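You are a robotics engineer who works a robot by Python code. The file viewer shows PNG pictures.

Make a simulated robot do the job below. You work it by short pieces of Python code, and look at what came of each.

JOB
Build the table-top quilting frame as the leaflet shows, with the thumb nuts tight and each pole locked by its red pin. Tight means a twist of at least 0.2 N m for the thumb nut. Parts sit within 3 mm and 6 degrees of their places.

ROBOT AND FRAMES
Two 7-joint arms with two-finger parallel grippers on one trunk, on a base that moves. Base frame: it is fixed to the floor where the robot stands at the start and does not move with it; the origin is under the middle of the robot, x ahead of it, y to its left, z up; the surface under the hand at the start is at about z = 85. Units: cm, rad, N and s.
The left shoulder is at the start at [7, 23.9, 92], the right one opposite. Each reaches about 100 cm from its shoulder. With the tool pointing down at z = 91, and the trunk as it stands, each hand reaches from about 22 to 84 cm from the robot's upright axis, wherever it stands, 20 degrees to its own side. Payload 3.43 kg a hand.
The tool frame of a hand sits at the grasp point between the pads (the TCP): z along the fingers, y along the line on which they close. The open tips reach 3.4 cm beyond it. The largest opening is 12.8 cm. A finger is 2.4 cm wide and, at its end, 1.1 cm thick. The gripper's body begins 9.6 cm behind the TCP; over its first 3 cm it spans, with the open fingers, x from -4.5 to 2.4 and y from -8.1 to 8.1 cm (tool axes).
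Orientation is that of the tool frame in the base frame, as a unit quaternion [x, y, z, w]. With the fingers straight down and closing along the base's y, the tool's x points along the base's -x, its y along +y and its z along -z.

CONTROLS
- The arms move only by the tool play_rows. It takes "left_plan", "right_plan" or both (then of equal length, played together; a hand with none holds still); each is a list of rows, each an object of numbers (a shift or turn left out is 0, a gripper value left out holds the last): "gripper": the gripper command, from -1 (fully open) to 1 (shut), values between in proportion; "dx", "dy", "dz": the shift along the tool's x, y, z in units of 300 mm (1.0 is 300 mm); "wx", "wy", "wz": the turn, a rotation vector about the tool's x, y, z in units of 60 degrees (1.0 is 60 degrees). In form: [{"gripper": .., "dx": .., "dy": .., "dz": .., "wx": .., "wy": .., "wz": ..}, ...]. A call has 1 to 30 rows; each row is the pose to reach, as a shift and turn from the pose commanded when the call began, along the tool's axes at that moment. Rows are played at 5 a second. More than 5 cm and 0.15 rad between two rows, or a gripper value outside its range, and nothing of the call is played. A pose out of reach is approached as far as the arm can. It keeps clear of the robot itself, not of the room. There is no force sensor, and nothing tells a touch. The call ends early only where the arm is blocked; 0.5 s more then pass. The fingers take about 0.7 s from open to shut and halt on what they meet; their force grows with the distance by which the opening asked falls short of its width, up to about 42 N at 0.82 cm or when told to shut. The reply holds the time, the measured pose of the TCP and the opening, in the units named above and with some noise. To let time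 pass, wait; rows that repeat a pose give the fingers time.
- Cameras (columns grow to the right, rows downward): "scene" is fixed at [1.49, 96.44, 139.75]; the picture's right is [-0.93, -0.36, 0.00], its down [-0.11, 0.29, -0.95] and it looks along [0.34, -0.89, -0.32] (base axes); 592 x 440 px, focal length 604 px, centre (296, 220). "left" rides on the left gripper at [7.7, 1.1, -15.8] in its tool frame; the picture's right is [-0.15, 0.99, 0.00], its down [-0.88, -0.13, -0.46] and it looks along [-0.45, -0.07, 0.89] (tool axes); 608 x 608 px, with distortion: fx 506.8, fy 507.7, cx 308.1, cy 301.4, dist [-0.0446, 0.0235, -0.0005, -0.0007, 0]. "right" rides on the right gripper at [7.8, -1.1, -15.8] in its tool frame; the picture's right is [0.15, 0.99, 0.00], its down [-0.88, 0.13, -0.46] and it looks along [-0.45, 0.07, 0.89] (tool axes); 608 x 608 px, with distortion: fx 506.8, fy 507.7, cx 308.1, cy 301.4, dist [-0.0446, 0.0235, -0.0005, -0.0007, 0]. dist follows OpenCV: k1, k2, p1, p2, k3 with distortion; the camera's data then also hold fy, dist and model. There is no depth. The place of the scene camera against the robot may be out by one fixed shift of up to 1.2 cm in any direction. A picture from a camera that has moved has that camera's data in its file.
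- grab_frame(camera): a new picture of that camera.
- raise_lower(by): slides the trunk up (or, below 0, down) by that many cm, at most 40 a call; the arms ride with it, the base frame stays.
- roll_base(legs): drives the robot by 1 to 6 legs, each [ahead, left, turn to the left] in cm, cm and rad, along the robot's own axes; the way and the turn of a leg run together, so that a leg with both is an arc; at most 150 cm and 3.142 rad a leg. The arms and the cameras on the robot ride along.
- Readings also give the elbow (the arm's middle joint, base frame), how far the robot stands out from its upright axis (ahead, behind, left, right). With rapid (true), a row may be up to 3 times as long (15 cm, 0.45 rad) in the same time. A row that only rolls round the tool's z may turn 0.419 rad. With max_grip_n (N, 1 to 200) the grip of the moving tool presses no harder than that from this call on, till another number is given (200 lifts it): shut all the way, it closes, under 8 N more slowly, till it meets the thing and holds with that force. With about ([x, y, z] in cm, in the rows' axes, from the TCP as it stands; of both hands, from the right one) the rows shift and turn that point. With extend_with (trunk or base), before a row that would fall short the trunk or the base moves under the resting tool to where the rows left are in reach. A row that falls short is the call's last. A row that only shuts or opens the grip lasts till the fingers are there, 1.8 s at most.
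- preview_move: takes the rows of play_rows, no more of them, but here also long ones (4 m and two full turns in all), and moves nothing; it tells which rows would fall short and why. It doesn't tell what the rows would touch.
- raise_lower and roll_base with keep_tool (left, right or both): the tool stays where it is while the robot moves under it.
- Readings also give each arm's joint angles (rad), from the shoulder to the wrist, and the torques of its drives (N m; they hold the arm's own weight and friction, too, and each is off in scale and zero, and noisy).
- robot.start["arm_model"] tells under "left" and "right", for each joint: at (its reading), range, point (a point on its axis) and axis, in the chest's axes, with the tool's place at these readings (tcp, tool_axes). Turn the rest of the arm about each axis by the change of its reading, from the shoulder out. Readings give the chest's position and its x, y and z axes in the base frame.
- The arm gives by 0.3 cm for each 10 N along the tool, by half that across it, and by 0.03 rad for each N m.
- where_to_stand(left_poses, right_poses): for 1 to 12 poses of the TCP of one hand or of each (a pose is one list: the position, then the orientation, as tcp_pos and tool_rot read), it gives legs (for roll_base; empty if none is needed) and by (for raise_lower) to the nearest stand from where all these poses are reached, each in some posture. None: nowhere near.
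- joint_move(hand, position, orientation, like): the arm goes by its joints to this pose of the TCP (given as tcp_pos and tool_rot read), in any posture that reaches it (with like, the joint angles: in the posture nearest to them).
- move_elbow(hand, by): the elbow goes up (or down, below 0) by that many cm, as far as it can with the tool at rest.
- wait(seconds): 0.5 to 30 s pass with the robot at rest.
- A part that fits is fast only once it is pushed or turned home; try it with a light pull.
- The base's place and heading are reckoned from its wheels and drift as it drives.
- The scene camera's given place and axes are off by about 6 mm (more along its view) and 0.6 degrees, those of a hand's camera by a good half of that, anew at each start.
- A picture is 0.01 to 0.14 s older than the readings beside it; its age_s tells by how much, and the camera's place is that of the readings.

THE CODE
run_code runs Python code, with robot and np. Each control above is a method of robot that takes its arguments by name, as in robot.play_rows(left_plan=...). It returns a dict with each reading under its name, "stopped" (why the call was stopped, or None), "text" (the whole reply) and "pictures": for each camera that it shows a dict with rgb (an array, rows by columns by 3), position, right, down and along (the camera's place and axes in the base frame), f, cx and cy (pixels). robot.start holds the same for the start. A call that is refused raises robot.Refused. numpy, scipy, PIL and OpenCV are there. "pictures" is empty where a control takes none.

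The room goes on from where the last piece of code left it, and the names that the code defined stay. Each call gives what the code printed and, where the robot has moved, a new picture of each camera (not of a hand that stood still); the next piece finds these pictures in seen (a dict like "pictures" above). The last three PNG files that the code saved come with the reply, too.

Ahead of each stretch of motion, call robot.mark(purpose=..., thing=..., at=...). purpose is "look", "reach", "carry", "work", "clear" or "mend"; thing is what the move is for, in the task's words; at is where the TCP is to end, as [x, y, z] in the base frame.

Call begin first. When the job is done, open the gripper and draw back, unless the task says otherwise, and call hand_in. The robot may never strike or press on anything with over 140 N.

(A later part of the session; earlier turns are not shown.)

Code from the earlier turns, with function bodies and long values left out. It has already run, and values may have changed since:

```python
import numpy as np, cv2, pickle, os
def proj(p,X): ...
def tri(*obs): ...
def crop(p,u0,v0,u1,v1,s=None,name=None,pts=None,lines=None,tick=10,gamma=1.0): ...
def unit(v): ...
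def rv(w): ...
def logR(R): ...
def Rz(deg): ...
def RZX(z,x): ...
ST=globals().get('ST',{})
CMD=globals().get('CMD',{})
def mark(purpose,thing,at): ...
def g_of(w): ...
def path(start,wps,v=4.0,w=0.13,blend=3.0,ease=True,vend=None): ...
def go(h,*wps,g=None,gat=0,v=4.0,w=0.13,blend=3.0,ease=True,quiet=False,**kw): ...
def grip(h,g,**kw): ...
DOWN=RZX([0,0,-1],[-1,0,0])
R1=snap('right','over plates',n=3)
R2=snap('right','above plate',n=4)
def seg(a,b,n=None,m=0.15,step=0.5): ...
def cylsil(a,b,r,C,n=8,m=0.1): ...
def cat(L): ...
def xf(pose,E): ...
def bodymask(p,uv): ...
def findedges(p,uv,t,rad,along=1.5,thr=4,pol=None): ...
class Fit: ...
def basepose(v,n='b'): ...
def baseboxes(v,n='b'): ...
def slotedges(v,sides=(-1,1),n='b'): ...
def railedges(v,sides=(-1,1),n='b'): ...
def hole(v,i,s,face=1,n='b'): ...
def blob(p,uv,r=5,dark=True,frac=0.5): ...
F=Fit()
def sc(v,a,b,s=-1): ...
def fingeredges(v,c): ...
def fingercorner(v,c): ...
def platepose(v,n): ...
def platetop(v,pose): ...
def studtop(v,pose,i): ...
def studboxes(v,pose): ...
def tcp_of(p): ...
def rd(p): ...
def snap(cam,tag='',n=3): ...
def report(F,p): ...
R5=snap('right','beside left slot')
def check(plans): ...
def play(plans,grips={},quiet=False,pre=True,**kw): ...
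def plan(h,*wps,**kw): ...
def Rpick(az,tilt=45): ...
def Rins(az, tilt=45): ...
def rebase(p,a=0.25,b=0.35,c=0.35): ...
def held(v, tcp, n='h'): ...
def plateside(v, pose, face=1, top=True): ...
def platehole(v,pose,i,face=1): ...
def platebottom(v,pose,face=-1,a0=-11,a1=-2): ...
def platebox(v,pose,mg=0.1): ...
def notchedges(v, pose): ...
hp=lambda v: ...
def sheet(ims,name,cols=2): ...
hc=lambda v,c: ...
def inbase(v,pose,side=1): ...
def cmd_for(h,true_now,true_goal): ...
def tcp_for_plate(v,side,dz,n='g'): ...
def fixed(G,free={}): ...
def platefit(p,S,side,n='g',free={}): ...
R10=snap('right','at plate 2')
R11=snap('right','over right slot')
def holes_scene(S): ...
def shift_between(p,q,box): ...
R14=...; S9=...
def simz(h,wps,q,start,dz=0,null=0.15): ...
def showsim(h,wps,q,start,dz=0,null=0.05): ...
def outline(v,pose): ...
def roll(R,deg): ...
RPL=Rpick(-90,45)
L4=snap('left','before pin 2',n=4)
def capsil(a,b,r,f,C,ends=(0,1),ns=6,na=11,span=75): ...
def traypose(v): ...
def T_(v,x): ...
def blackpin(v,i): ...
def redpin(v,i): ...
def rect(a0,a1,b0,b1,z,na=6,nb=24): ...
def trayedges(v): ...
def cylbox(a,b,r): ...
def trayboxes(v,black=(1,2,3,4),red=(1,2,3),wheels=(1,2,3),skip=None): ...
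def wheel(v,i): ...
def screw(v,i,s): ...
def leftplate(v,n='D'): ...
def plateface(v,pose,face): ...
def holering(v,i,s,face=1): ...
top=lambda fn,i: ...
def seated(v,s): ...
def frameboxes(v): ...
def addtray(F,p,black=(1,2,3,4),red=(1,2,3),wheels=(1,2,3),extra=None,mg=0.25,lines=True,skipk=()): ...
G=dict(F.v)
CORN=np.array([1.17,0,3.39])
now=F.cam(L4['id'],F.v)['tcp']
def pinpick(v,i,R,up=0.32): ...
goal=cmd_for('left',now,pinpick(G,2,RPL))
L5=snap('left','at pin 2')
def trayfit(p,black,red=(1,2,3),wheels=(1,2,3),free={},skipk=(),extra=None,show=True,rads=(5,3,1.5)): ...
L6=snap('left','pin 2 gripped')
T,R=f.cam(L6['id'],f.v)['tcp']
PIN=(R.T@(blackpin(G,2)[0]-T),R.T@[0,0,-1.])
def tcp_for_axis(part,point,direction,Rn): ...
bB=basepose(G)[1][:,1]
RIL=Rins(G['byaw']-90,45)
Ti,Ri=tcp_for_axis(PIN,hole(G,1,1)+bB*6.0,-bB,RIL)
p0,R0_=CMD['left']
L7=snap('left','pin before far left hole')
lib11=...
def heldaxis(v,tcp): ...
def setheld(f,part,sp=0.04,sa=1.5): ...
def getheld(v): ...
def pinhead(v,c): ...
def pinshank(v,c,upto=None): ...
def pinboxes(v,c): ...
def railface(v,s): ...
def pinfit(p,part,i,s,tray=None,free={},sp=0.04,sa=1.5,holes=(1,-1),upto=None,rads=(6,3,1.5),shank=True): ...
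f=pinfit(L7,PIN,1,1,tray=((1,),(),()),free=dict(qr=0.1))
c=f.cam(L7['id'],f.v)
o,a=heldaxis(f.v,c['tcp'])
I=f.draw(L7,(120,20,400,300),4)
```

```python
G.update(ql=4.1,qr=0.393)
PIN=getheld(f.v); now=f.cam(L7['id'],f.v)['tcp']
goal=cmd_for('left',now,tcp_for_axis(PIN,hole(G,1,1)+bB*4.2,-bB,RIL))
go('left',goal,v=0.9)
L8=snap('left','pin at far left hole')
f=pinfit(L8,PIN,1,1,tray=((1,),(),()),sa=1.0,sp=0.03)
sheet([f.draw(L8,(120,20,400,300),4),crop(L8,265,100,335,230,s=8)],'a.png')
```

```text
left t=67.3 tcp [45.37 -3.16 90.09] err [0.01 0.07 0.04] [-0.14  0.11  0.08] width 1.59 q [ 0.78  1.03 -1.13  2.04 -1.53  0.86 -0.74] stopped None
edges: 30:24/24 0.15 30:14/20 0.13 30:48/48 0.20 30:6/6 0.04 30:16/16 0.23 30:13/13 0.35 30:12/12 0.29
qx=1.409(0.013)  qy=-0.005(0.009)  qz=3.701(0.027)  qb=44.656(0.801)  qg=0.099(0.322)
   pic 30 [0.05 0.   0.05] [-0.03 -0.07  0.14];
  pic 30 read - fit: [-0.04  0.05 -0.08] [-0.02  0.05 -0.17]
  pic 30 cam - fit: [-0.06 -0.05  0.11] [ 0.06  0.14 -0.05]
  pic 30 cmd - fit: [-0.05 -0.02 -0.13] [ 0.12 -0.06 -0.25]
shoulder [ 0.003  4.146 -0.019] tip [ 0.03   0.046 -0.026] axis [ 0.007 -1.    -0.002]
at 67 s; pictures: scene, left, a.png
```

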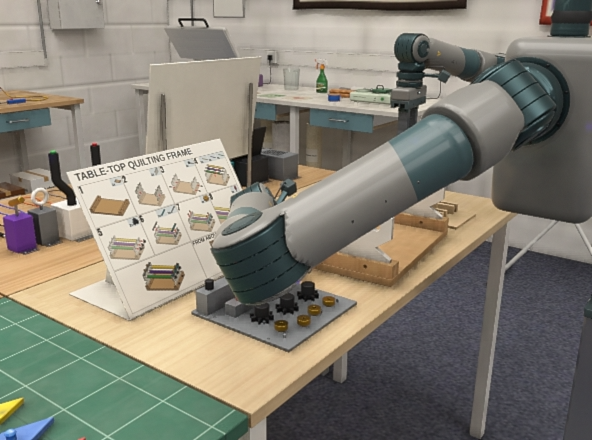

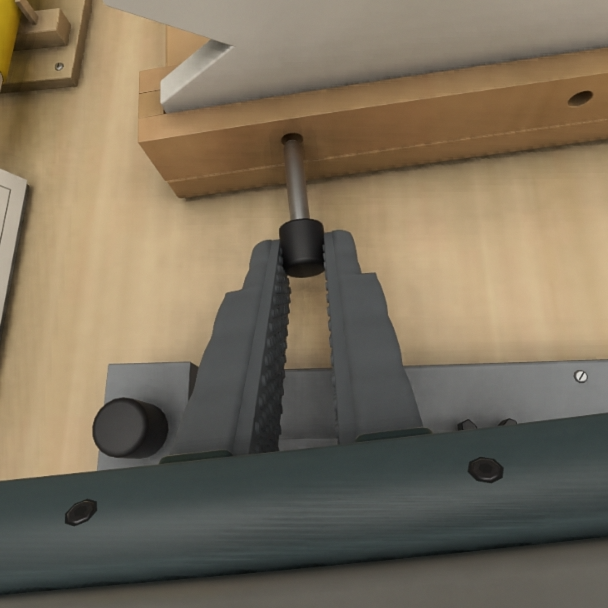

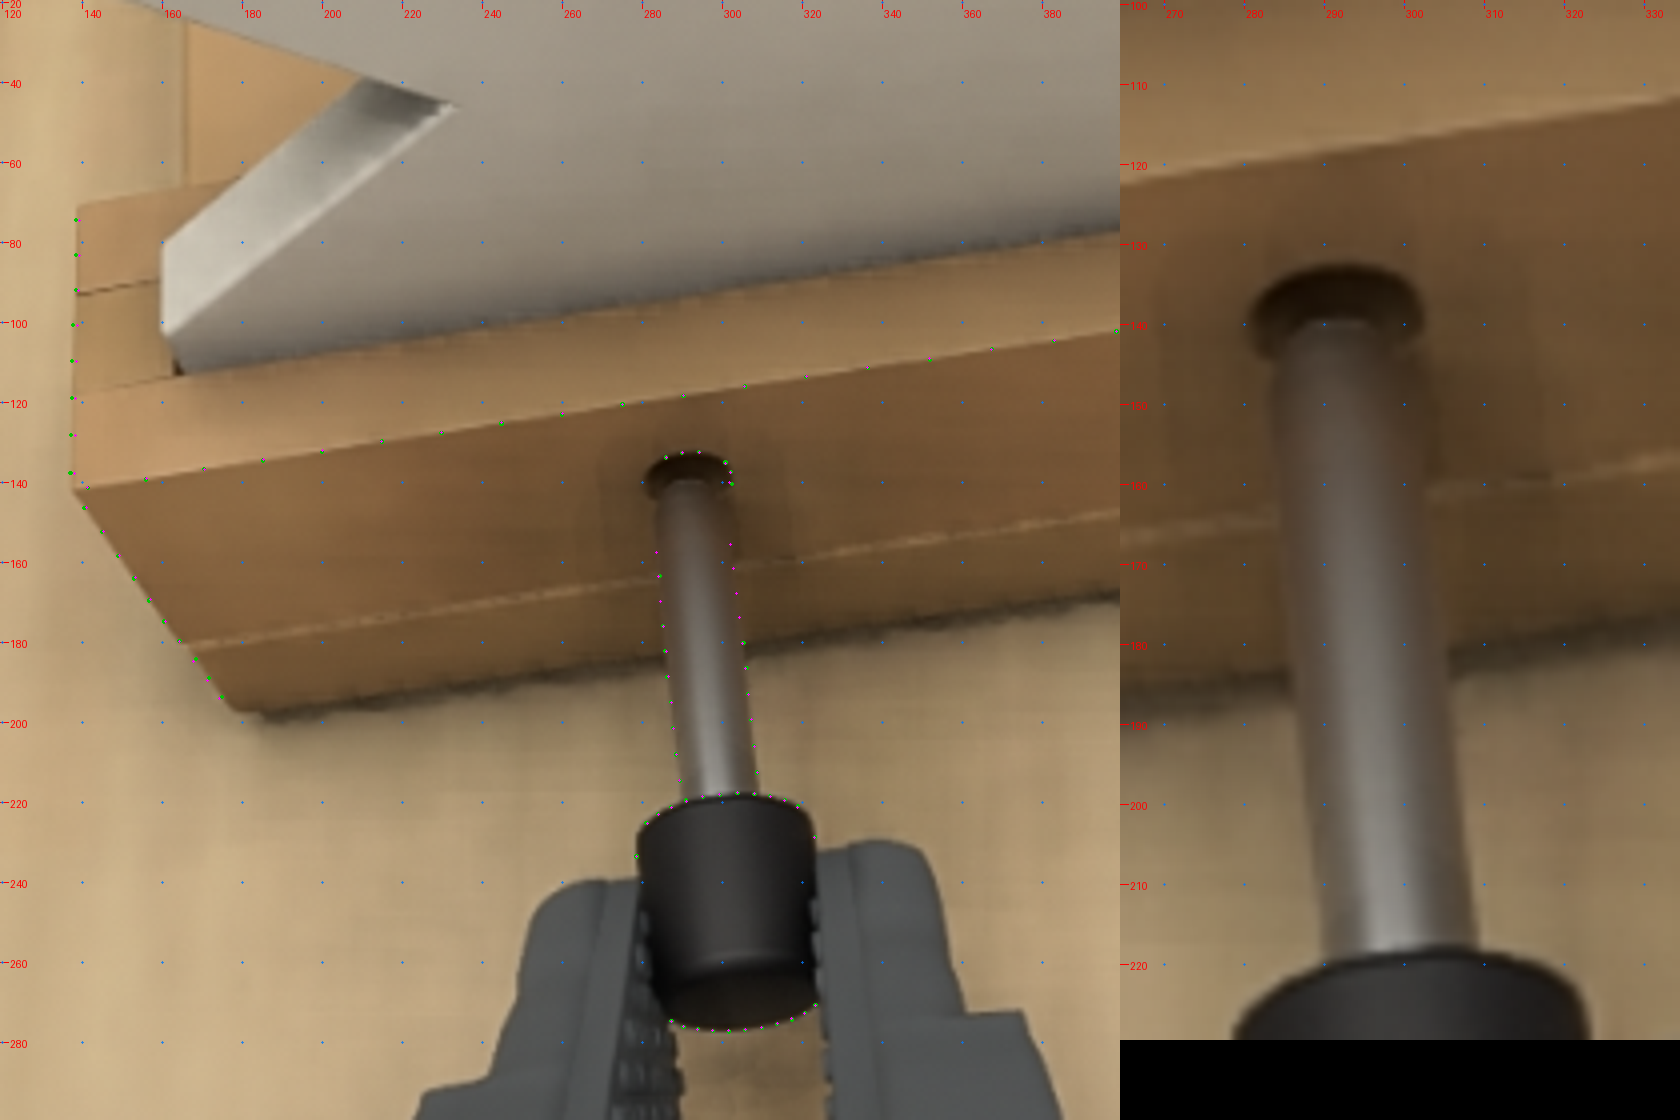

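```python
mark('work','black pin',CMD['left'][0]-bB*4.2)
p0,R0_=CMD['left']
go('left',(p0-bB*2.9,R0_),v=0.7)
L9=snap('left','pin 2 partly in'); S10=snap('scene','',n=6)
f=pinfit(L9,PIN,1,1,tray=((1,),(),()),sa=1.0,sp=0.05,upto=1.0,free=dict(bv=0.2))
print(shift_between(S9,S10,(400,215,452,260)),ST['left_joint torques'])
```

```text
left t=69.0 tcp [45.64 -6.18 90.08] err [ 0.04 -0.05  0.03] [-0.36  0.06  0.27] width 1.59 q [ 0.8   0.98 -1.17  2.05 -1.6   0.85 -0.66] stopped None
edges: 31:20/27 0.84 31:10/20 0.46 31:47/47 0.15 31:8/9 0.17 31:9/9 0.16 31:1/1 0.09 31:0/0 0.00
bv=-30.468(0.103)  qx=1.382(0.020)  qy=0.190(0.012)  qz=3.721(0.045)  qb=44.437(0.863)  qg=1.612(0.610)
   pic 31 [0.04 0.   0.04] [ 0.12 -0.1   0.06];
  pic 31 read - fit: [ 0.01 -0.03 -0.03] [-0.18  0.1   0.01]
  pic 31 cam - fit: [-0.14  0.02 -0.05] [-0.14  0.12 -0.05]
  pic 31 cmd - fit: [-0.03  0.02 -0.06] [ 0.18  0.04 -0.27]
shoulder [-0.211  1.211 -0.116] tip [-0.291 -2.888 -0.134] axis [-0.02  -1.    -0.004]
(array([-0.082,  0.054], dtype=float32), 0.9920652584514312) [19.71, 9.44, 8.24, 3.69, 0.22, -0.33, -0.09]
at 69 s; pictures: scene, left
```

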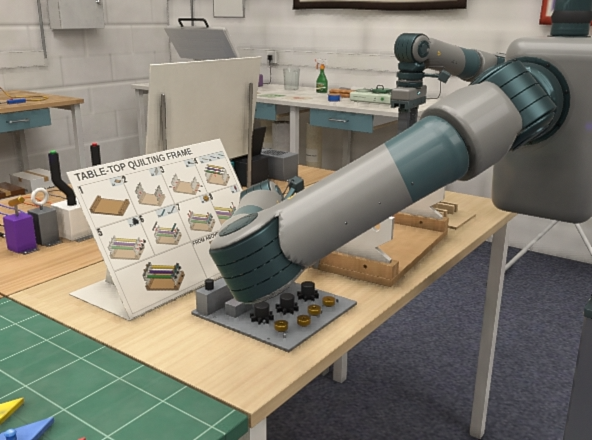

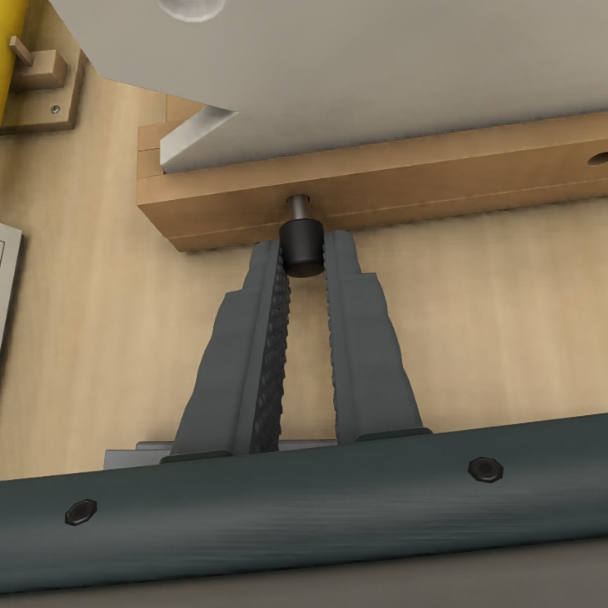

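```python
p0,R0_=CMD['left']
go('left',(p0-bB*1.42,R0_),v=0.45)
L10=snap('left','pin 2 home'); S11=snap('scene','',n=6)
f=pinfit(L10,PIN,1,1,sa=1.0,sp=0.05,shank=False,rads=(3,2,1.5))
print(shift_between(S9,S11,(400,215,452,260)),ST['left_joint torques'])
sheet([f.draw(L10,(120,100,400,300),4),crop(L10,265,190,335,290,s=8,gamma=0.6)],'a.png')
```

```text
left t=70.3 tcp [45.72 -7.41 90.12] err [-0.    0.13  0.07] [-0.3   0.15  0.24] width 1.59 q [ 0.81  0.95 -1.18  2.06 -1.63  0.86 -0.62] stopped None
edges: 33:24/24 0.13 33:46/46 0.15 33:0/0 0.00 33:5/5 0.06
qx=1.412(0.019)  qy=-0.009(0.015)  qz=3.699(0.043)  qb=44.564(0.826)  qg=-0.013(0.661)
   pic 33 [-0.01  0.09 -0.02] [ 0.11 -0.04  0.03];
  pic 33 read - fit: [-0.02 -0.04  0.  ] [-0.2   0.05  0.01]
  pic 33 cam - fit: [ 0.07 -0.07  0.16] [-0.09  0.06 -0.01]
  pic 33 cmd - fit: [-0.01 -0.17 -0.07] [ 0.11 -0.09 -0.23]
shoulder [-0.021 -0.027 -0.073] tip [ 0.012 -4.127 -0.088] axis [ 0.008 -1.    -0.004]
(array([-0.082,  0.048], dtype=float32), 0.9908830476102787) [19.74, 7.84, 7.08, 4.87, 0.27, -0.54, -0.1]
at 70 s; pictures: scene, left, a.png
```

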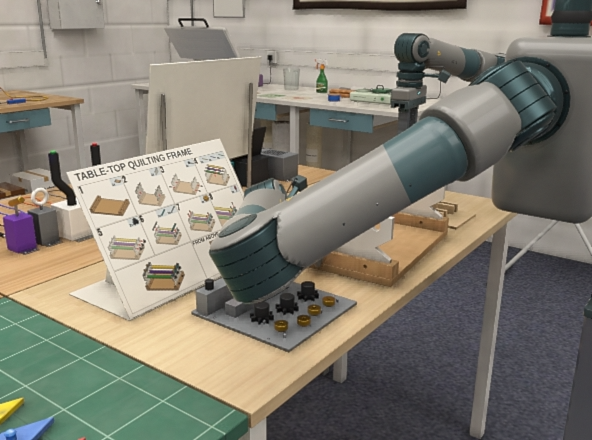

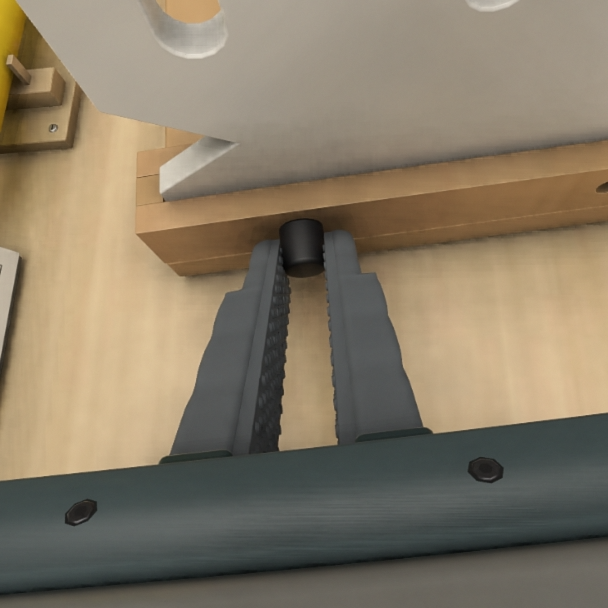

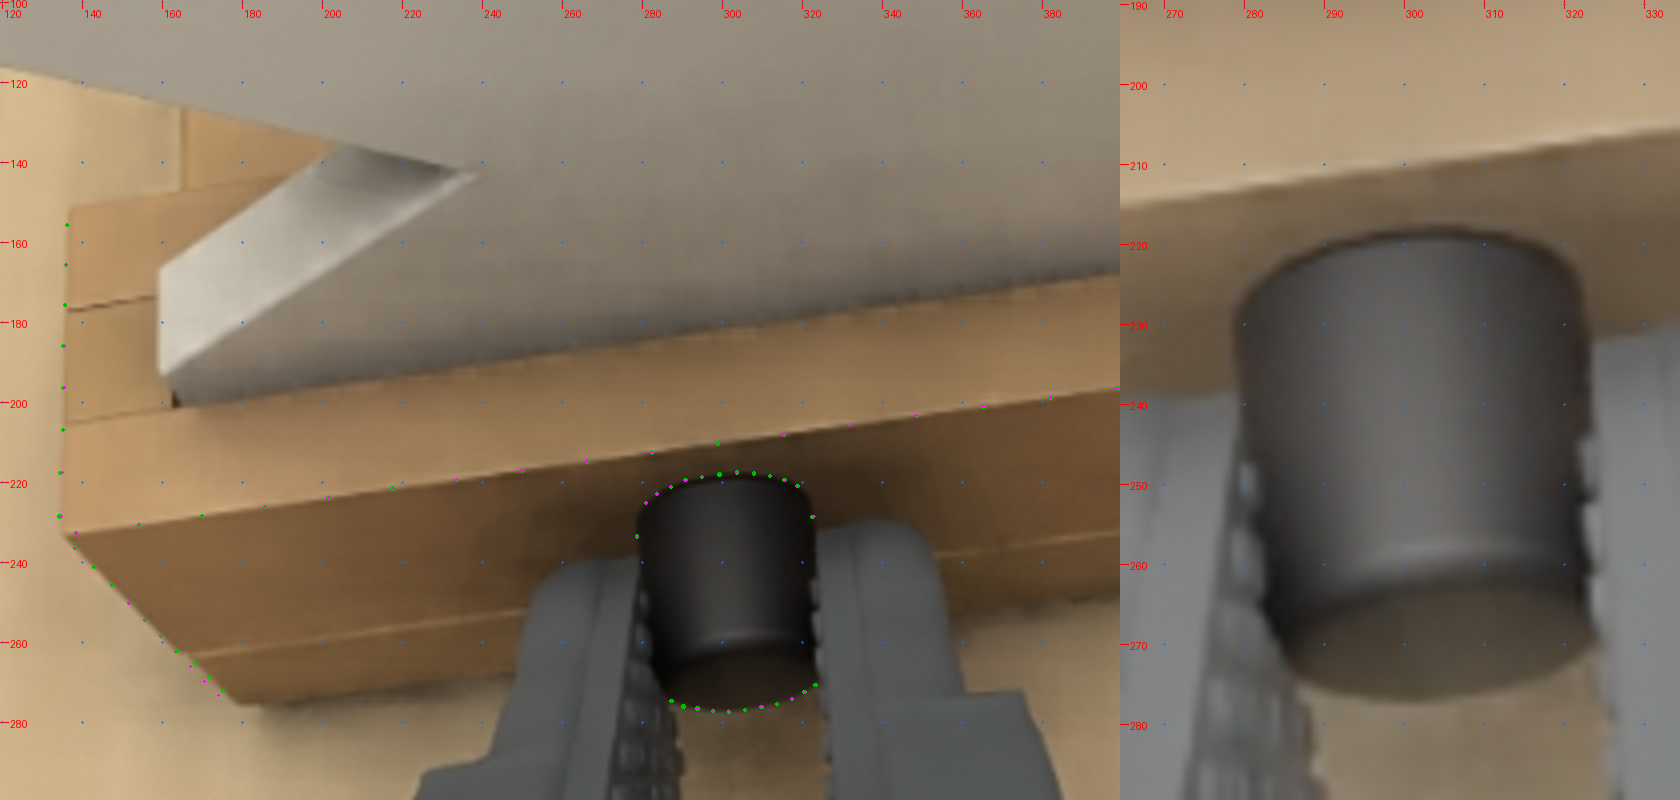

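```python
p0,R0_=CMD['left']
mark('clear','black pin',p0-R0_[:,2]*5)
play({'left':[(p0+bB*0.15,R0_)]*2},{'left':[g_of(3.6)]},quiet=True)
T,R=pinpick(G,1,RPL,up=0.3); T=T+[-0.04,-0.16,0.0]
go('left',(p0-R0_[:,2]*3.5,R0_),v=2,ease=False,quiet=True)
mark('reach','black pin',T)
go('left',(p0-R0_[:,2]*6+[0,0,2],R0_),((p0+T)/2+[0,5,8],roll(RPL,90)),(T-R[:,2]*5,R),(T,R),v=2.6,w=0.145,blend=1.5)
L11=snap('left','at pin 1')
f=trayfit(L11,(1,3,4))
T,R=f.cam(L11['id'],f.v)['tcp']; print('pin shoulder in tool',R.T@(blackpin(G,1)[0]-T),'axis',R.T@[0,0,-1])
```

```text
left t=78.1 tcp [50.78  2.4  93.49] err [-0.08 -0.05 -0.08] [0.03 0.25 0.1 ] width 3.59 q [ 1.06  1.06 -1.34  1.82 -1.18  0.95  2.05] stopped None
edges: 35:60/64 0.42 35:34/34 0.16 35:13/13 0.20 35:0/0 0.00 35:34/34 0.23 35:34/34 0.26 35:0/0 0.00 35:30/32 0.18

   pic 35 [ 0.08  0.   -0.07] [-0.03 -0.06  0.08];
  pic 35 read - fit: [-0.16 -0.01  0.02] [ 0.05  0.08 -0.07]
  pic 35 cam - fit: [ 0.04 -0.08  0.1 ] [ 0.02  0.11 -0.04]
  pic 35 cmd - fit: [-0.08  0.05  0.1 ] [ 0.02 -0.17 -0.17]
pin shoulder in tool [ 1.459 -0.039  3.384] axis [0.707 0.003 0.707]
at 78 s; pictures: scene, left
```

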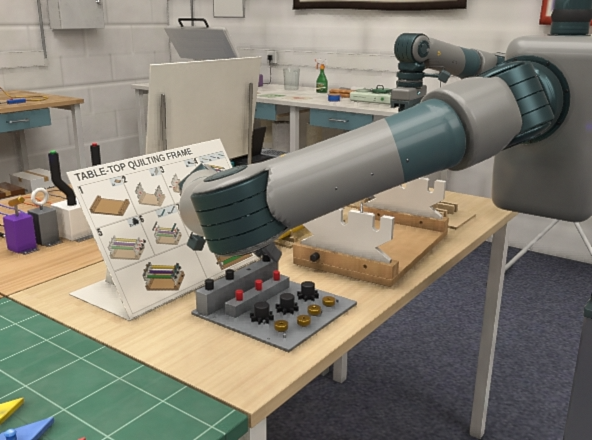

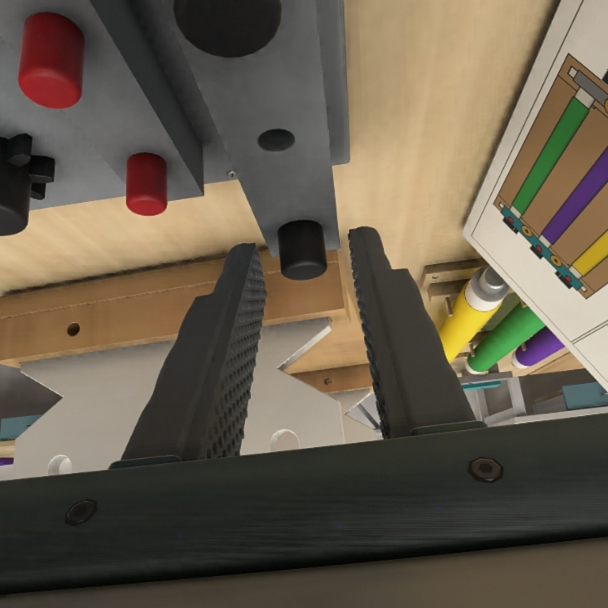

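```python
grip('left',1.0)
L12=snap('left','pin 1 gripped')
f=trayfit(L12,(1,3,4),skipk=(1,))
T,R=f.cam(L12['id'],f.v)['tcp']; PIN=(R.T@(blackpin(G,1)[0]-T),R.T@[0,0,-1.]); PIN[0][1]=0; print(PIN)
Ti,Ri=tcp_for_axis(PIN,hole(G,-1,1)+bB*4.7,-bB,RIL); Ti=Ti+[-0.05,-0.05,-0.12]
p0,R0_=CMD['left']
mark('carry','black pin',Ti-bB*4.7)
go('left',(p0+[0,0,4.2],R0_),v=1.5,ease=False,quiet=True)
go('left',(p0+[0,0,7],R0_),((p0+Ti)/2+[0,2,7],roll(R0_,90)),(Ti+bB*2+[0,0,3],Ri),(Ti+bB*1.2,Ri),(Ti,Ri),v=2.8,w=0.145,blend=1.0)
L13=snap('left','pin before near left hole')
f=pinfit(L13,PIN,-1,1,rads=(4,2.5,1.5))
sheet([f.draw(L13,(120,20,500,300),3),crop(L13,265,100,335,230,s=7)],'a.png')
```

```text
left t=78.6 tcp [50.75  2.44 93.47] err [-0.11 -0.02 -0.1 ] [ 0.13  0.31 -0.  ] width 1.55 q [ 1.06  1.06 -1.34  1.82 -1.17  0.95  2.05] stopped None
edges: 36:55/57 0.38 36:13/13 0.17 36:0/0 0.00 36:34/34 0.30 36:34/34 0.25 36:0/0 0.00 36:15/15 0.13

   pic 36 [ 0.08  0.03 -0.07] [-0.07 -0.03  0.16];
  pic 36 read - fit: [-0.17 -0.02  0.02] [ 0.14  0.07 -0.2 ]
  pic 36 cam - fit: [ 0.03 -0.08  0.1 ] [-0.01  0.11 -0.08]
  pic 36 cmd - fit: [-0.07 -0.    0.12] [ 0.01 -0.24 -0.2 ]
(array([1.414, 0.   , 3.407]), array([0.707, 0.004, 0.707]))
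left t=85.9 tcp [33.37 -3.73 89.81] err [-0.04  0.19 -0.07] [0.11 0.08 0.15] width 1.55 q [ 0.72  1.19 -1.3   2.36 -1.82  0.69 -0.48] stopped None
edges: 37:24/24 0.15 37:14/20 0.08 37:47/47 0.11 37:0/16 0.00 37:15/15 0.23
qx=1.421(0.017)  qy=-0.007(0.009)  qz=3.403(0.035)  qb=44.160(1.015)  qg=0.111(0.297)
   pic 37 [ 0.1  -0.05 -0.02] [ 0.07  0.01 -0.05];
  pic 37 read - fit: [-0.09  0.2  -0.08] [-0.08 -0.05  0.02]
  pic 37 cam - fit: [-0.17 -0.13  0.22] [-0.01  0.12  0.16]
  pic 37 cmd - fit: [-0.05  0.01 -0.01] [-0.19 -0.14 -0.13]
shoulder [ 0.008  4.642 -0.113] tip [ 0.026  0.543 -0.188] axis [ 0.004 -1.    -0.018]
at 86 s; pictures: scene, left, a.png
```

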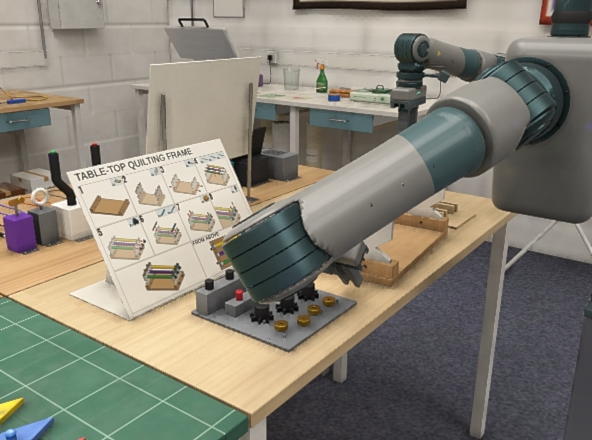

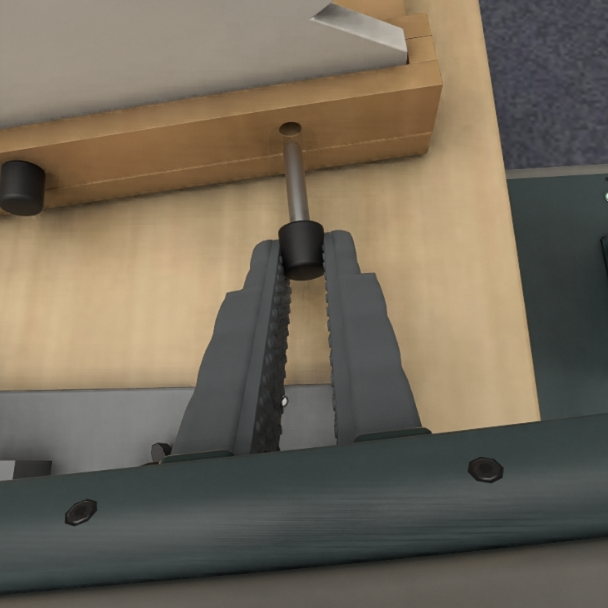

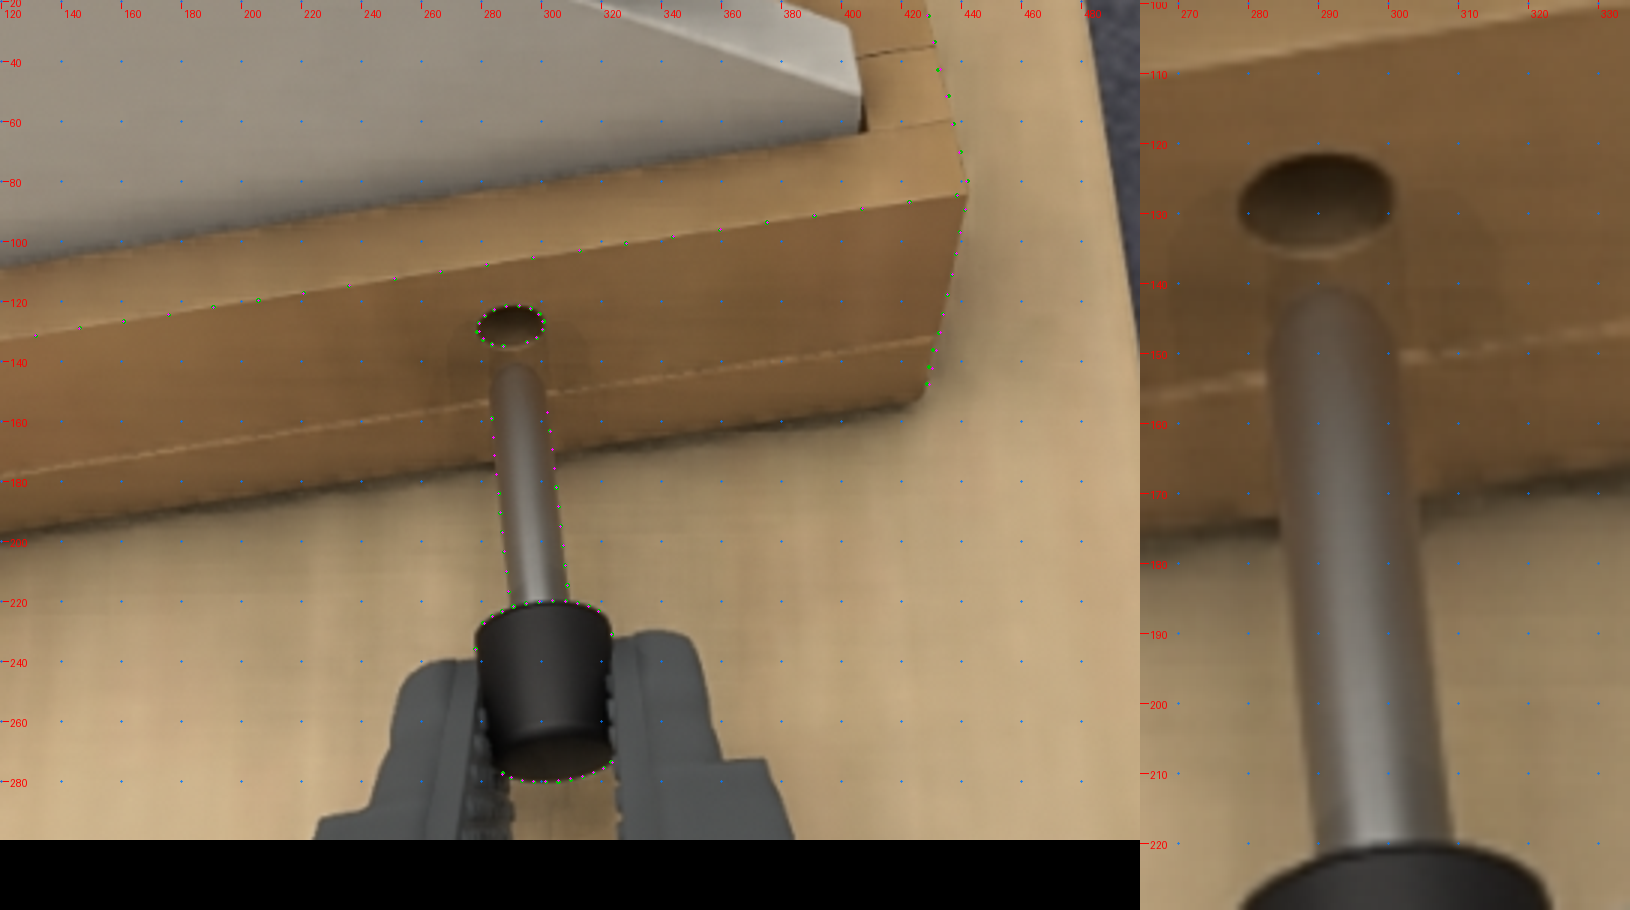

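```python
def insertpin(h,f,p,i,s,Rn,part):
    b=basepose(G)[1][:,1]*s; now=f.cam(p['id'],f.v)['tcp']; o,a=getheld(f.v); part=(o,unit(a*0.3+part[1]*0.7))
    at=lambda d:cmd_for(h,now,tcp_for_axis(part,hole(f.v,i,s)+b*d,-b,Rn))
    g0,g1=at(4.25),at(2.2); mark('work','black pin',at(0)[0])
    go(h,g0,g1,v=0.6,blend=0)
    q=snap(h,'pin partly in'); f2=pinfit(q,part,i,s,sa=1.0,sp=0.04,shank=False,rads=(3,2,1.5))
    o,a=heldaxis(f2.v,f2.cam(q['id'],f2.v)['tcp']); d=(o-hole(G,i,s))@b
    if abs(d-2.2)>0.25: print('not in'); return None
    p0,R0_=CMD[h]; go(h,(p0-b*(d+0.2),R0_),v=0.6)
    q=snap(h,'pin home'); return q,pinfit(q,part,i,s,sa=1.0,sp=0.04,shank=False,rads=(3,2,1.5))
res=insertpin('left',f,L13,-1,1,RIL,PIN)
S12=snap('scene','',n=6); print(shift_between(S9,S12,(400,215,452,260)))
```

```text
left t=87.5 tcp [33.55 -6.31 89.91] err [-0.06  0.04 -0.05] [ 0.04 -0.   -0.06] width 1.55 q [ 0.72  1.13 -1.29  2.37 -1.89  0.72 -0.4 ] stopped None
edges: 38:24/24 0.15 38:47/48 0.16 38:5/16 1.31 38:3/3 0.17
qx=1.426(0.016)  qy=-0.007(0.015)  qz=3.397(0.036)  qb=44.400(0.814)  qg=-0.025(0.661)
   pic 38 [0.16 0.09 0.12] [ 0.08 -0.15  0.  ];
  pic 38 read - fit: [-0.16 -0.07 -0.16] [-0.12  0.06 -0.02]
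  pic 38 cam - fit: [-0.21 -0.11 -0.08] [0.02 0.32 0.01]
  pic 38 cmd - fit: [-0.11 -0.11 -0.11] [-0.17  0.06  0.04]
shoulder [0.061 2.315 0.107] tip [ 0.065 -1.785  0.085] axis [ 0.001 -1.    -0.005]
left t=89.1 tcp [33.73 -8.47 89.96] err [-0.09  0.38 -0.  ] [ 0.46  0.15 -0.09] width 1.55 q [ 0.72  1.06 -1.27  2.38 -1.96  0.78 -0.31] stopped None
edges: 39:24/24 0.16 39:46/47 0.14 39:5/12 0.48 39:0/0 0.00
qx=1.430(0.016)  qy=-0.013(0.016)  qz=3.402(0.036)  qb=44.439(0.813)  qg=-0.028(0.662)
   pic 39 [0.14 0.18 0.11] [ 0.12 -0.02  0.01];
  pic 39 read - fit: [-0.16  0.03 -0.12] [-0.07 -0.01 -0.07]
  pic 39 cam - fit: [-0.22 -0.29 -0.09] [-0.03  0.13  0.05]
  pic 39 cmd - fit: [-0.07 -0.34 -0.11] [-0.53 -0.15  0.02]
shoulder [0.048 0.04  0.089] tip [ 0.054 -4.06   0.042] axis [ 0.001 -1.    -0.011]
(array([-0.033,  0.068], dtype=float32), 0.9838682129724224)
at 89 s; pictures: scene, left
```

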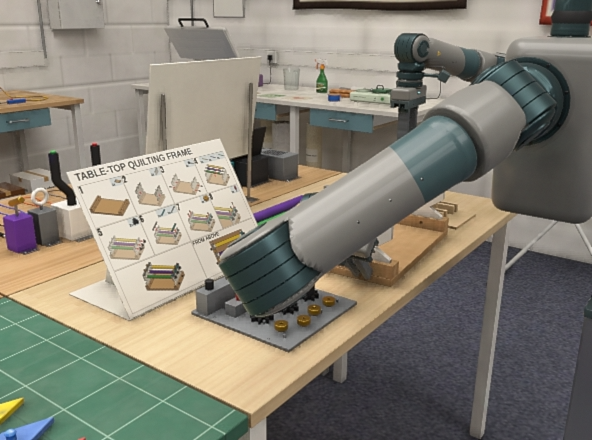

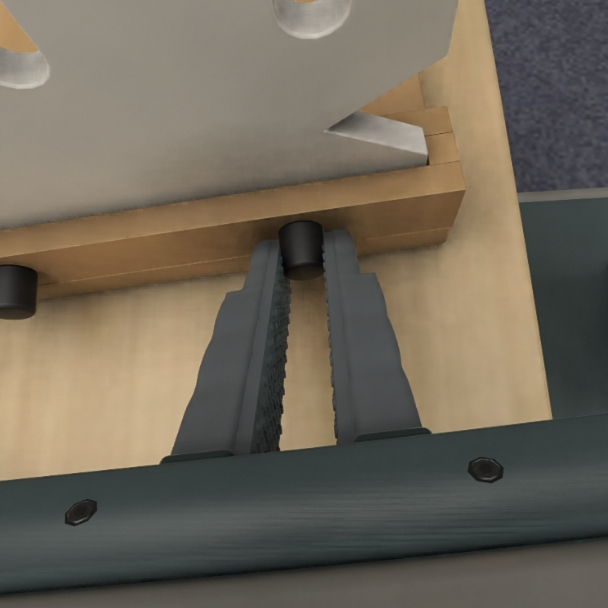

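```python
p0,R0_=CMD['left']
mark('clear','black pin',[38,33,114])
play({'left':[(p0+bB*0.3,R0_)]*2},{'left':[g_of(3.6)]},quiet=True)
RPARK=RZX([0,0,-1],[0,-1,0])
l=plan('left',(p0-R0_[:,2]*8,R0_),([38,33,114],RPARK),v=3.5,blend=2.5)
RPR=Rpick(60,35); T,R=pinpick(G,3,RPR,up=0.3); pre=T-R[:,2]*8
r_=plan('right',([44,-25,112],Rz(30)@DOWN),(pre+[-1,-5,6],R),(pre,R),v=3.5,blend=3)
print(len(l),len(r_))
mark('reach','black pin',T)
play({'left':l,'right':r_},{'right':[g_of(3.6)]})
R15=snap('right','before pin 3'); S13=snap('scene','left pins in',n=8)
```

```text
16 19
left t=94.5 tcp [ 37.97  32.99 113.97] err [-0.03 -0.01 -0.03] [-0.16 -0.02 -0.15] width 3.64 q [ 1.14  1.52 -0.81  2.04 -1.44  1.87 -1.04] stopped None
right t=94.5 tcp [ 48.13   7.65 100.24] err [-0.01 -0.14 -0.1 ] [ 0.06 -0.03  0.08] width 3.58 q [ 1.38 -0.08 -1.58  1.7  -2.19  1.15 -2.33] stopped None
at 95 s; pictures: scene, right, left
```

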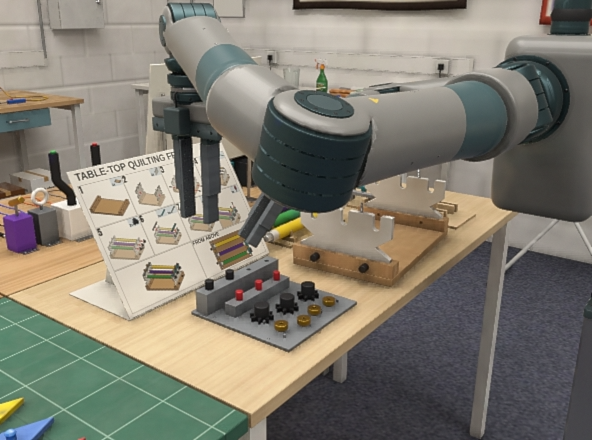

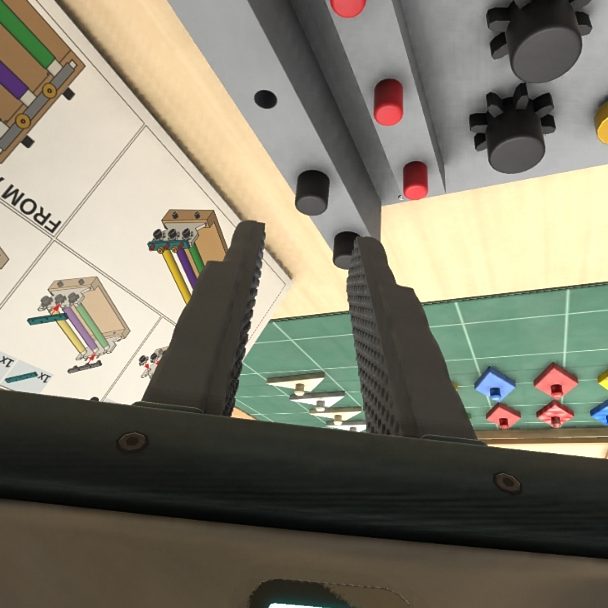

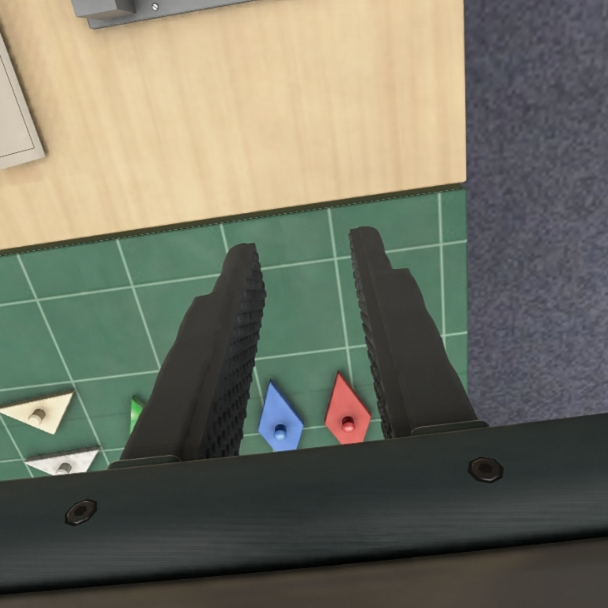

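```python
f=trayfit(R15,(3,4)); now=f.cam(R15['id'],f.v)['tcp']
goal=cmd_for('right',now,pinpick(G,3,RPR,up=0.3))
go('right',goal,v=2.0)
R16=snap('right','at pin 3')
f=trayfit(R16,(3,4))
T,R=f.cam(R16['id'],f.v)['tcp']; print('pin shoulder in tool',R.T@(blackpin(G,3)[0]-T),'axis',R.T@[0,0,-1],'wanted',CORN+0.3*R.T@[0,0,-1])
f.draw(R16,(100,0,608,400),3).save('a.png')
```

```text
edges: 41:84/84 0.13 41:34/34 0.18 41:17/17 0.14 41:10/10 0.15 41:34/34 0.13 41:34/34 0.10

   pic 41 [ 0.   -0.11 -0.11] [ 0.14  0.   -0.06];
  pic 41 read - fit: [-0.06  0.1   0.03] [-0.07 -0.02  0.15]
  pic 41 cam - fit: [ 0.16 -0.06  0.2 ] [-0.24  0.01 -0.08]
  pic 41 cmd - fit: [-0.05  0.24  0.13] [-0.13  0.01  0.08]
right t=96.1 tcp [50.36 12.13 93.9 ] err [-0.03  0.12 -0.02] [-0.    0.27 -0.1 ] width 3.58 q [ 1.3  -0.18 -1.65  1.47 -2.22  1.03 -2.41] stopped None
edges: 43:64/65 0.19 43:34/34 0.19 43:12/12 0.08 43:0/0 0.00 43:34/34 0.15 43:34/34 0.14

   pic 43 [-0.05 -0.09 -0.06] [ 0.09  0.   -0.04];
  pic 43 read - fit: [0.02 0.18 0.05] [-0.05  0.08  0.04]
  pic 43 cam - fit: [ 0.11 -0.02  0.05] [-0.15 -0.04  0.01]
  pic 43 cmd - fit: [0.04 0.06 0.08] [-0.05 -0.19  0.14]
pin shoulder in tool [ 1.455 -0.181  3.623] axis [ 0.571 -0.002  0.821] wanted [ 1.341 -0.001  3.636]
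at 96 s; pictures: scene, right, a.png
```

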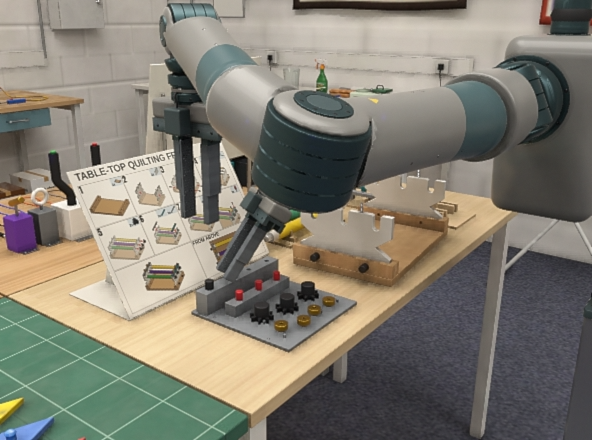

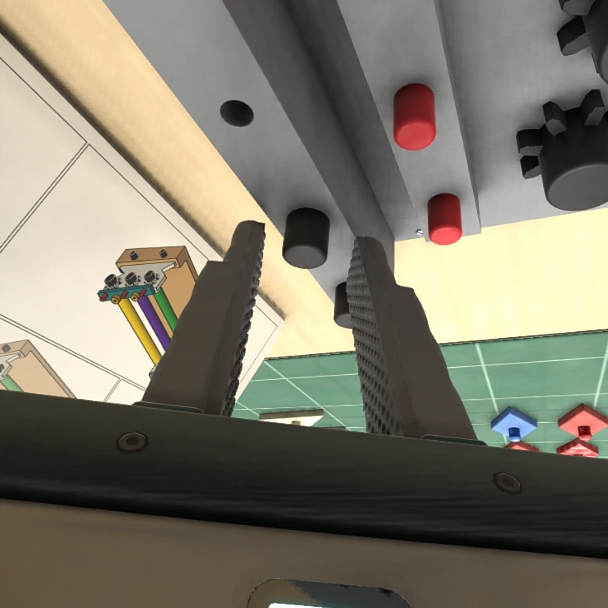

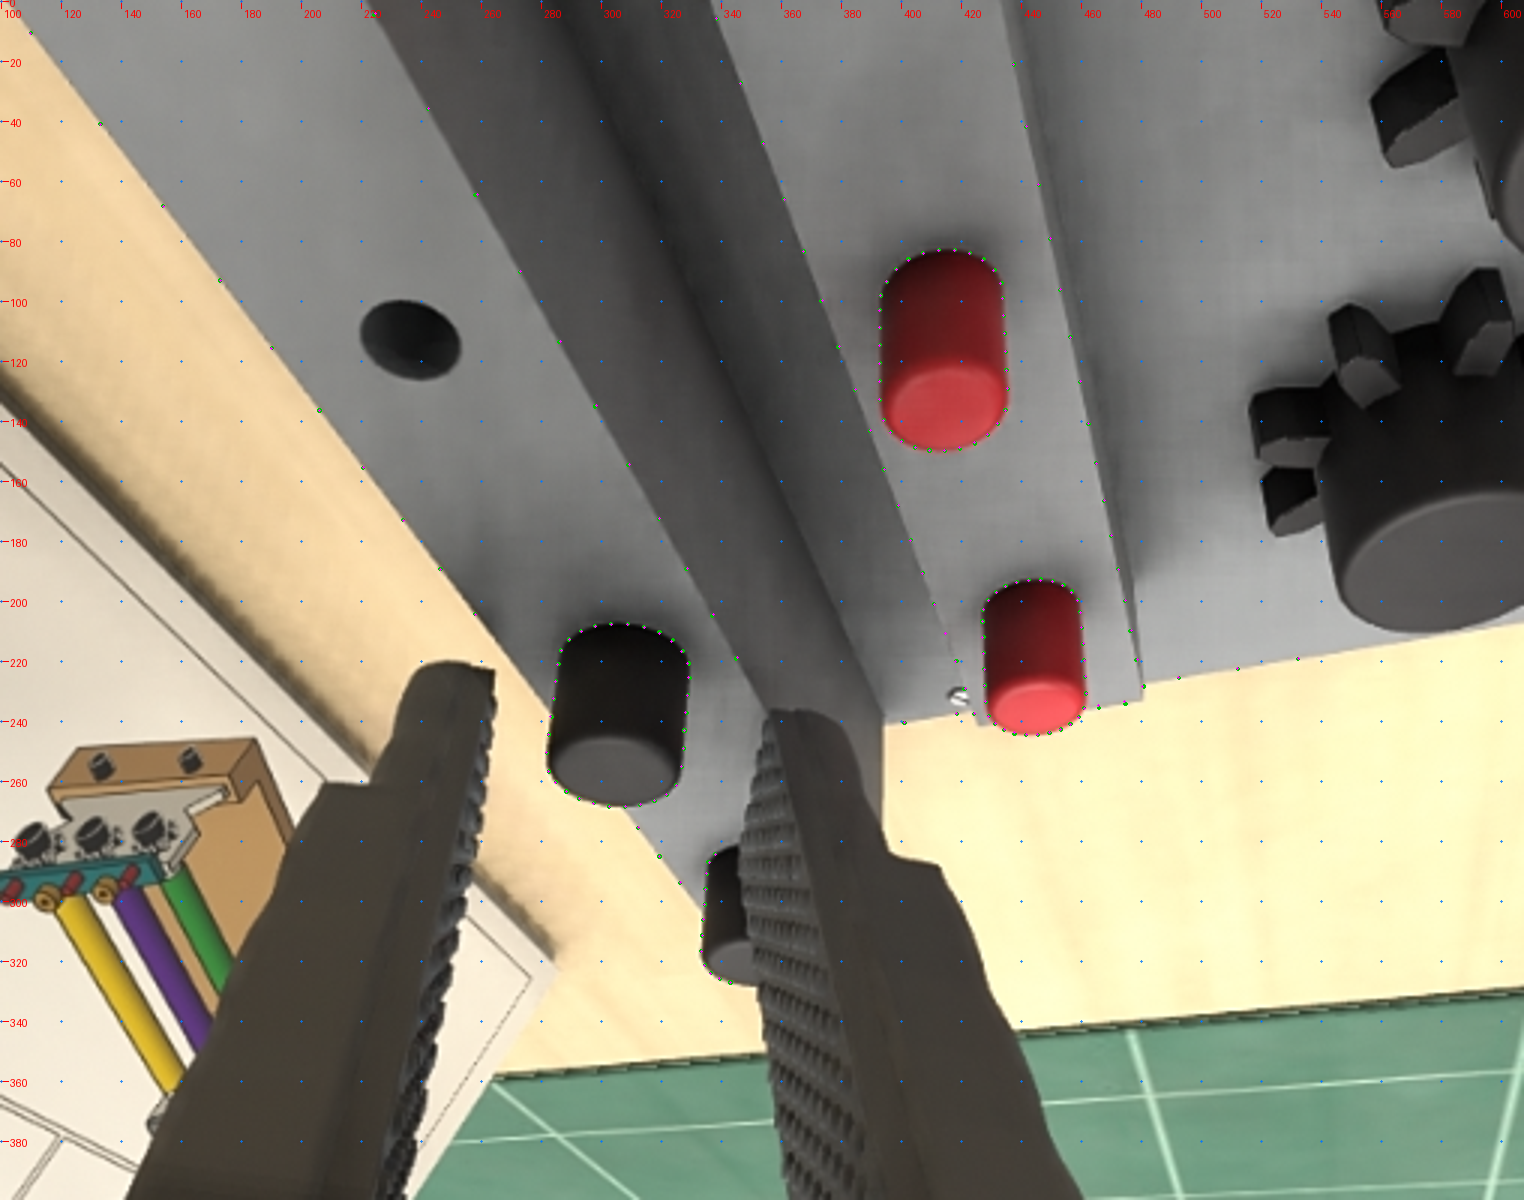

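```python
now=f.cam(R16['id'],f.v)['tcp']; goal=cmd_for('right',now,pinpick(G,3,RPR,up=0.3))
play({'right':[goal,goal,goal]},{'right':[None,1.0]})
R17=snap('right','pin 3 gripped')
f=trayfit(R17,(3,4),skipk=(3,))
T,R=f.cam(R17['id'],f.v)['tcp']; PIN=(R.T@(blackpin(G,3)[0]-T),R.T@[0,0,-1.]); print(PIN); PIN[0][1]=0
print('teal holes',tri((R1,(227.7,324.3)),(R2,(188.3,353.7)),(R14,(13.5,296))),tri((R1,(236.7,355.5)),(R2,(200.3,388.7)),(R14,(29.5,338))))
print('grey hole',tri((R1,(299.7,363.3)),(R2,(275,397.7)),(R14,(113.5,354.5))))
print('block',tri((R5,(101,213)),(R11,(58,166)),(R10,(434,333))) ,tri((R5,(102,76)),(R10,(473,172))),tri((R5,(146,84)),(R10,(527,180)),(R11,(112,13))))
```

```text
right t=97.3 tcp [50.63 11.93 93.77] err [ 0.15  0.1  -0.1 ] [ 0.27  0.01 -0.18] width 1.65 q [ 1.3  -0.17 -1.65  1.47 -2.23  1.03 -2.41] stopped None
edges: 44:64/64 0.17 44:0/0 0.00 44:0/0 0.00 44:34/34 0.13 44:34/34 0.15

   pic 44 [-0.11 -0.14 -0.04] [ 0.06 -0.02  0.01];
  pic 44 read - fit: [ 0.18  0.19 -0.02] [ 0.02  0.04 -0.03]
  pic 44 cam - fit: [0.11 0.1  0.06] [-0.1  -0.02 -0.06]
  pic 44 cmd - fit: [0.03 0.09 0.08] [-0.25  0.03  0.15]
(array([1.34 , 0.029, 3.638]), array([0.578, 0.002, 0.816]))
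teal holes (array([ 58.74 , -68.573,  88.753]), array([0.1, 0.2, 0. ])) (array([ 62.457, -67.309,  88.852]), array([0.2, 0.3, 0.1]))
grey hole (array([ 62.617, -60.288,  88.64 ]), array([0.3, 0.2, 0.2]))
block (array([ 44.133, -61.111,  87.975]), array([3.3, 1. , 4.4])) (array([ 36.262, -61.242,  87.272]), array([1.8, 2.2])) (array([ 36.248, -58.797,  87.482]), array([2.1, 1.2, 1.6]))
at 97 s; pictures: scene, right
```

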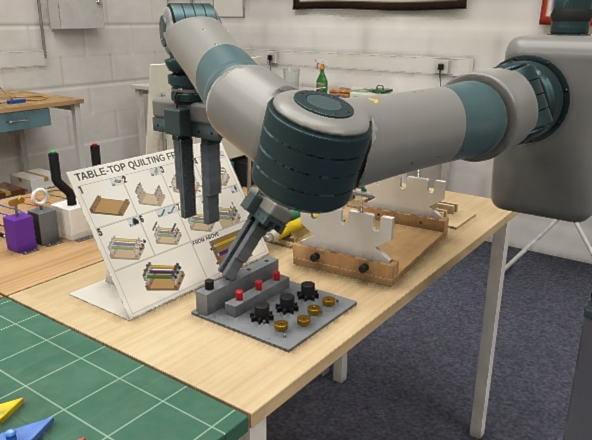

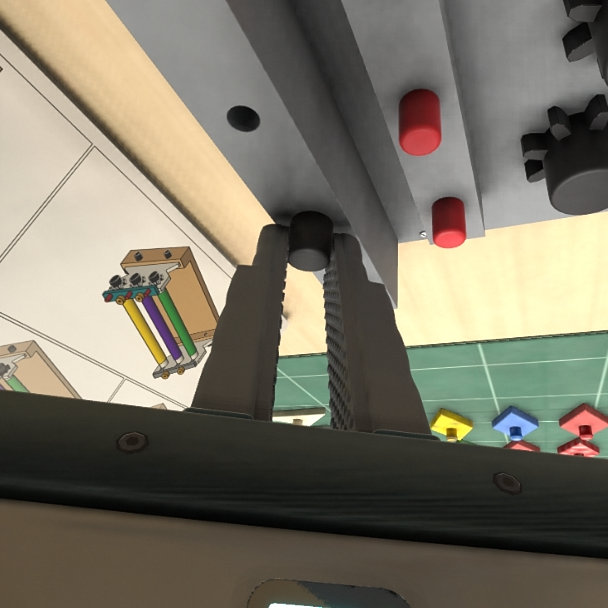

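```python
RIR=Rins(G['byaw']+90,35)
def carry_right_pin(i):
    Ti,Ri=tcp_for_axis(PIN,hole(G,i,-1)-bB*4.7,bB,RIR)
    p0,R0_=CMD['right']
    mark('carry','black pin',Ti+bB*4.7)
    a=plan('right',(p0+[0,0,4.4],R0_),v=1.5,ease=False)
    mid=R0_@rv(logR(R0_.T@DOWN)*0.6)
    b=path(a[-1][:2],[(p0+[0,0,8],R0_),([47,-6,113.5],mid),([Ti[0]-2,-42,114],Rz(-50)@DOWN),(Ti-bB*4+[0,0,16],Ri),(Ti-bB*2.5+[0,0,2.5],Ri)],v=4.2,w=0.145,blend=2.5)
    c=path(b[-1][:2],[(Ti-bB*1.3,Ri),(Ti,Ri)],v=1.2,blend=0.6)
    full=a+b[:-1]+c
    tips=np.array([p+R@(PIN[0]+PIN[1]*4.1) for p,R,_ in full]); Pb,Rb_=basepose(G); tb=(tips-Pb)@Rb_
    near=(np.abs(np.abs(tb[:,1])-G['Bc'])<2.2); print('lowest tip over the plates',tips[near&(tb[:,2]>6),2].min(),len(full))
    st=[np.linalg.norm(full[k+1][0]-full[k][0]) for k in range(len(full)-1)]; print(max(st))
    play({'right':full})
carry_right_pin(1)
R18=snap('right','pin before far right hole')
f=pinfit(R18,PIN,1,-1,rads=(5,3,1.5),sa=0.5)
sheet([f.draw(R18,(120,0,500,300),3),crop(R18,285,100,355,230,s=7)],'a.png')
```

```text
lowest tip over the plates 104.944268116121 34
4.152220539264823
right t=105.4 tcp [ 50.06 -57.35  89.72] err [0.05 0.04 0.13] [-0.31 -0.03  0.31] width 1.65 q [ 0.95  1.14 -1.32  1.41 -0.76  1.22 -1.77] stopped None
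edges: 45:27/27 0.22 45:18/20 0.35 45:50/50 0.18 45:11/11 0.13 45:16/16 0.25
qx=1.374(0.015)  qy=-0.012(0.008)  qz=3.645(0.035)  qb=35.163(0.489)  qg=0.178(0.242)
   pic 45 [ 0.04 -0.13 -0.07] [-0.04  0.1  -0.1 ];
  pic 45 read - fit: [-0.03  0.18  0.1 ] [-0.05 -0.16  0.22]
  pic 45 cam - fit: [-0.01  0.03  0.16] [0.08 0.   0.03]
  pic 45 cmd - fit: [-0.08  0.14 -0.02] [ 0.26 -0.13 -0.09]
shoulder [ 0.047 -4.829  0.029] tip [ 0.046 -0.729  0.003] axis [-0.     1.    -0.006]
at 105 s; pictures: scene, right, a.png
```

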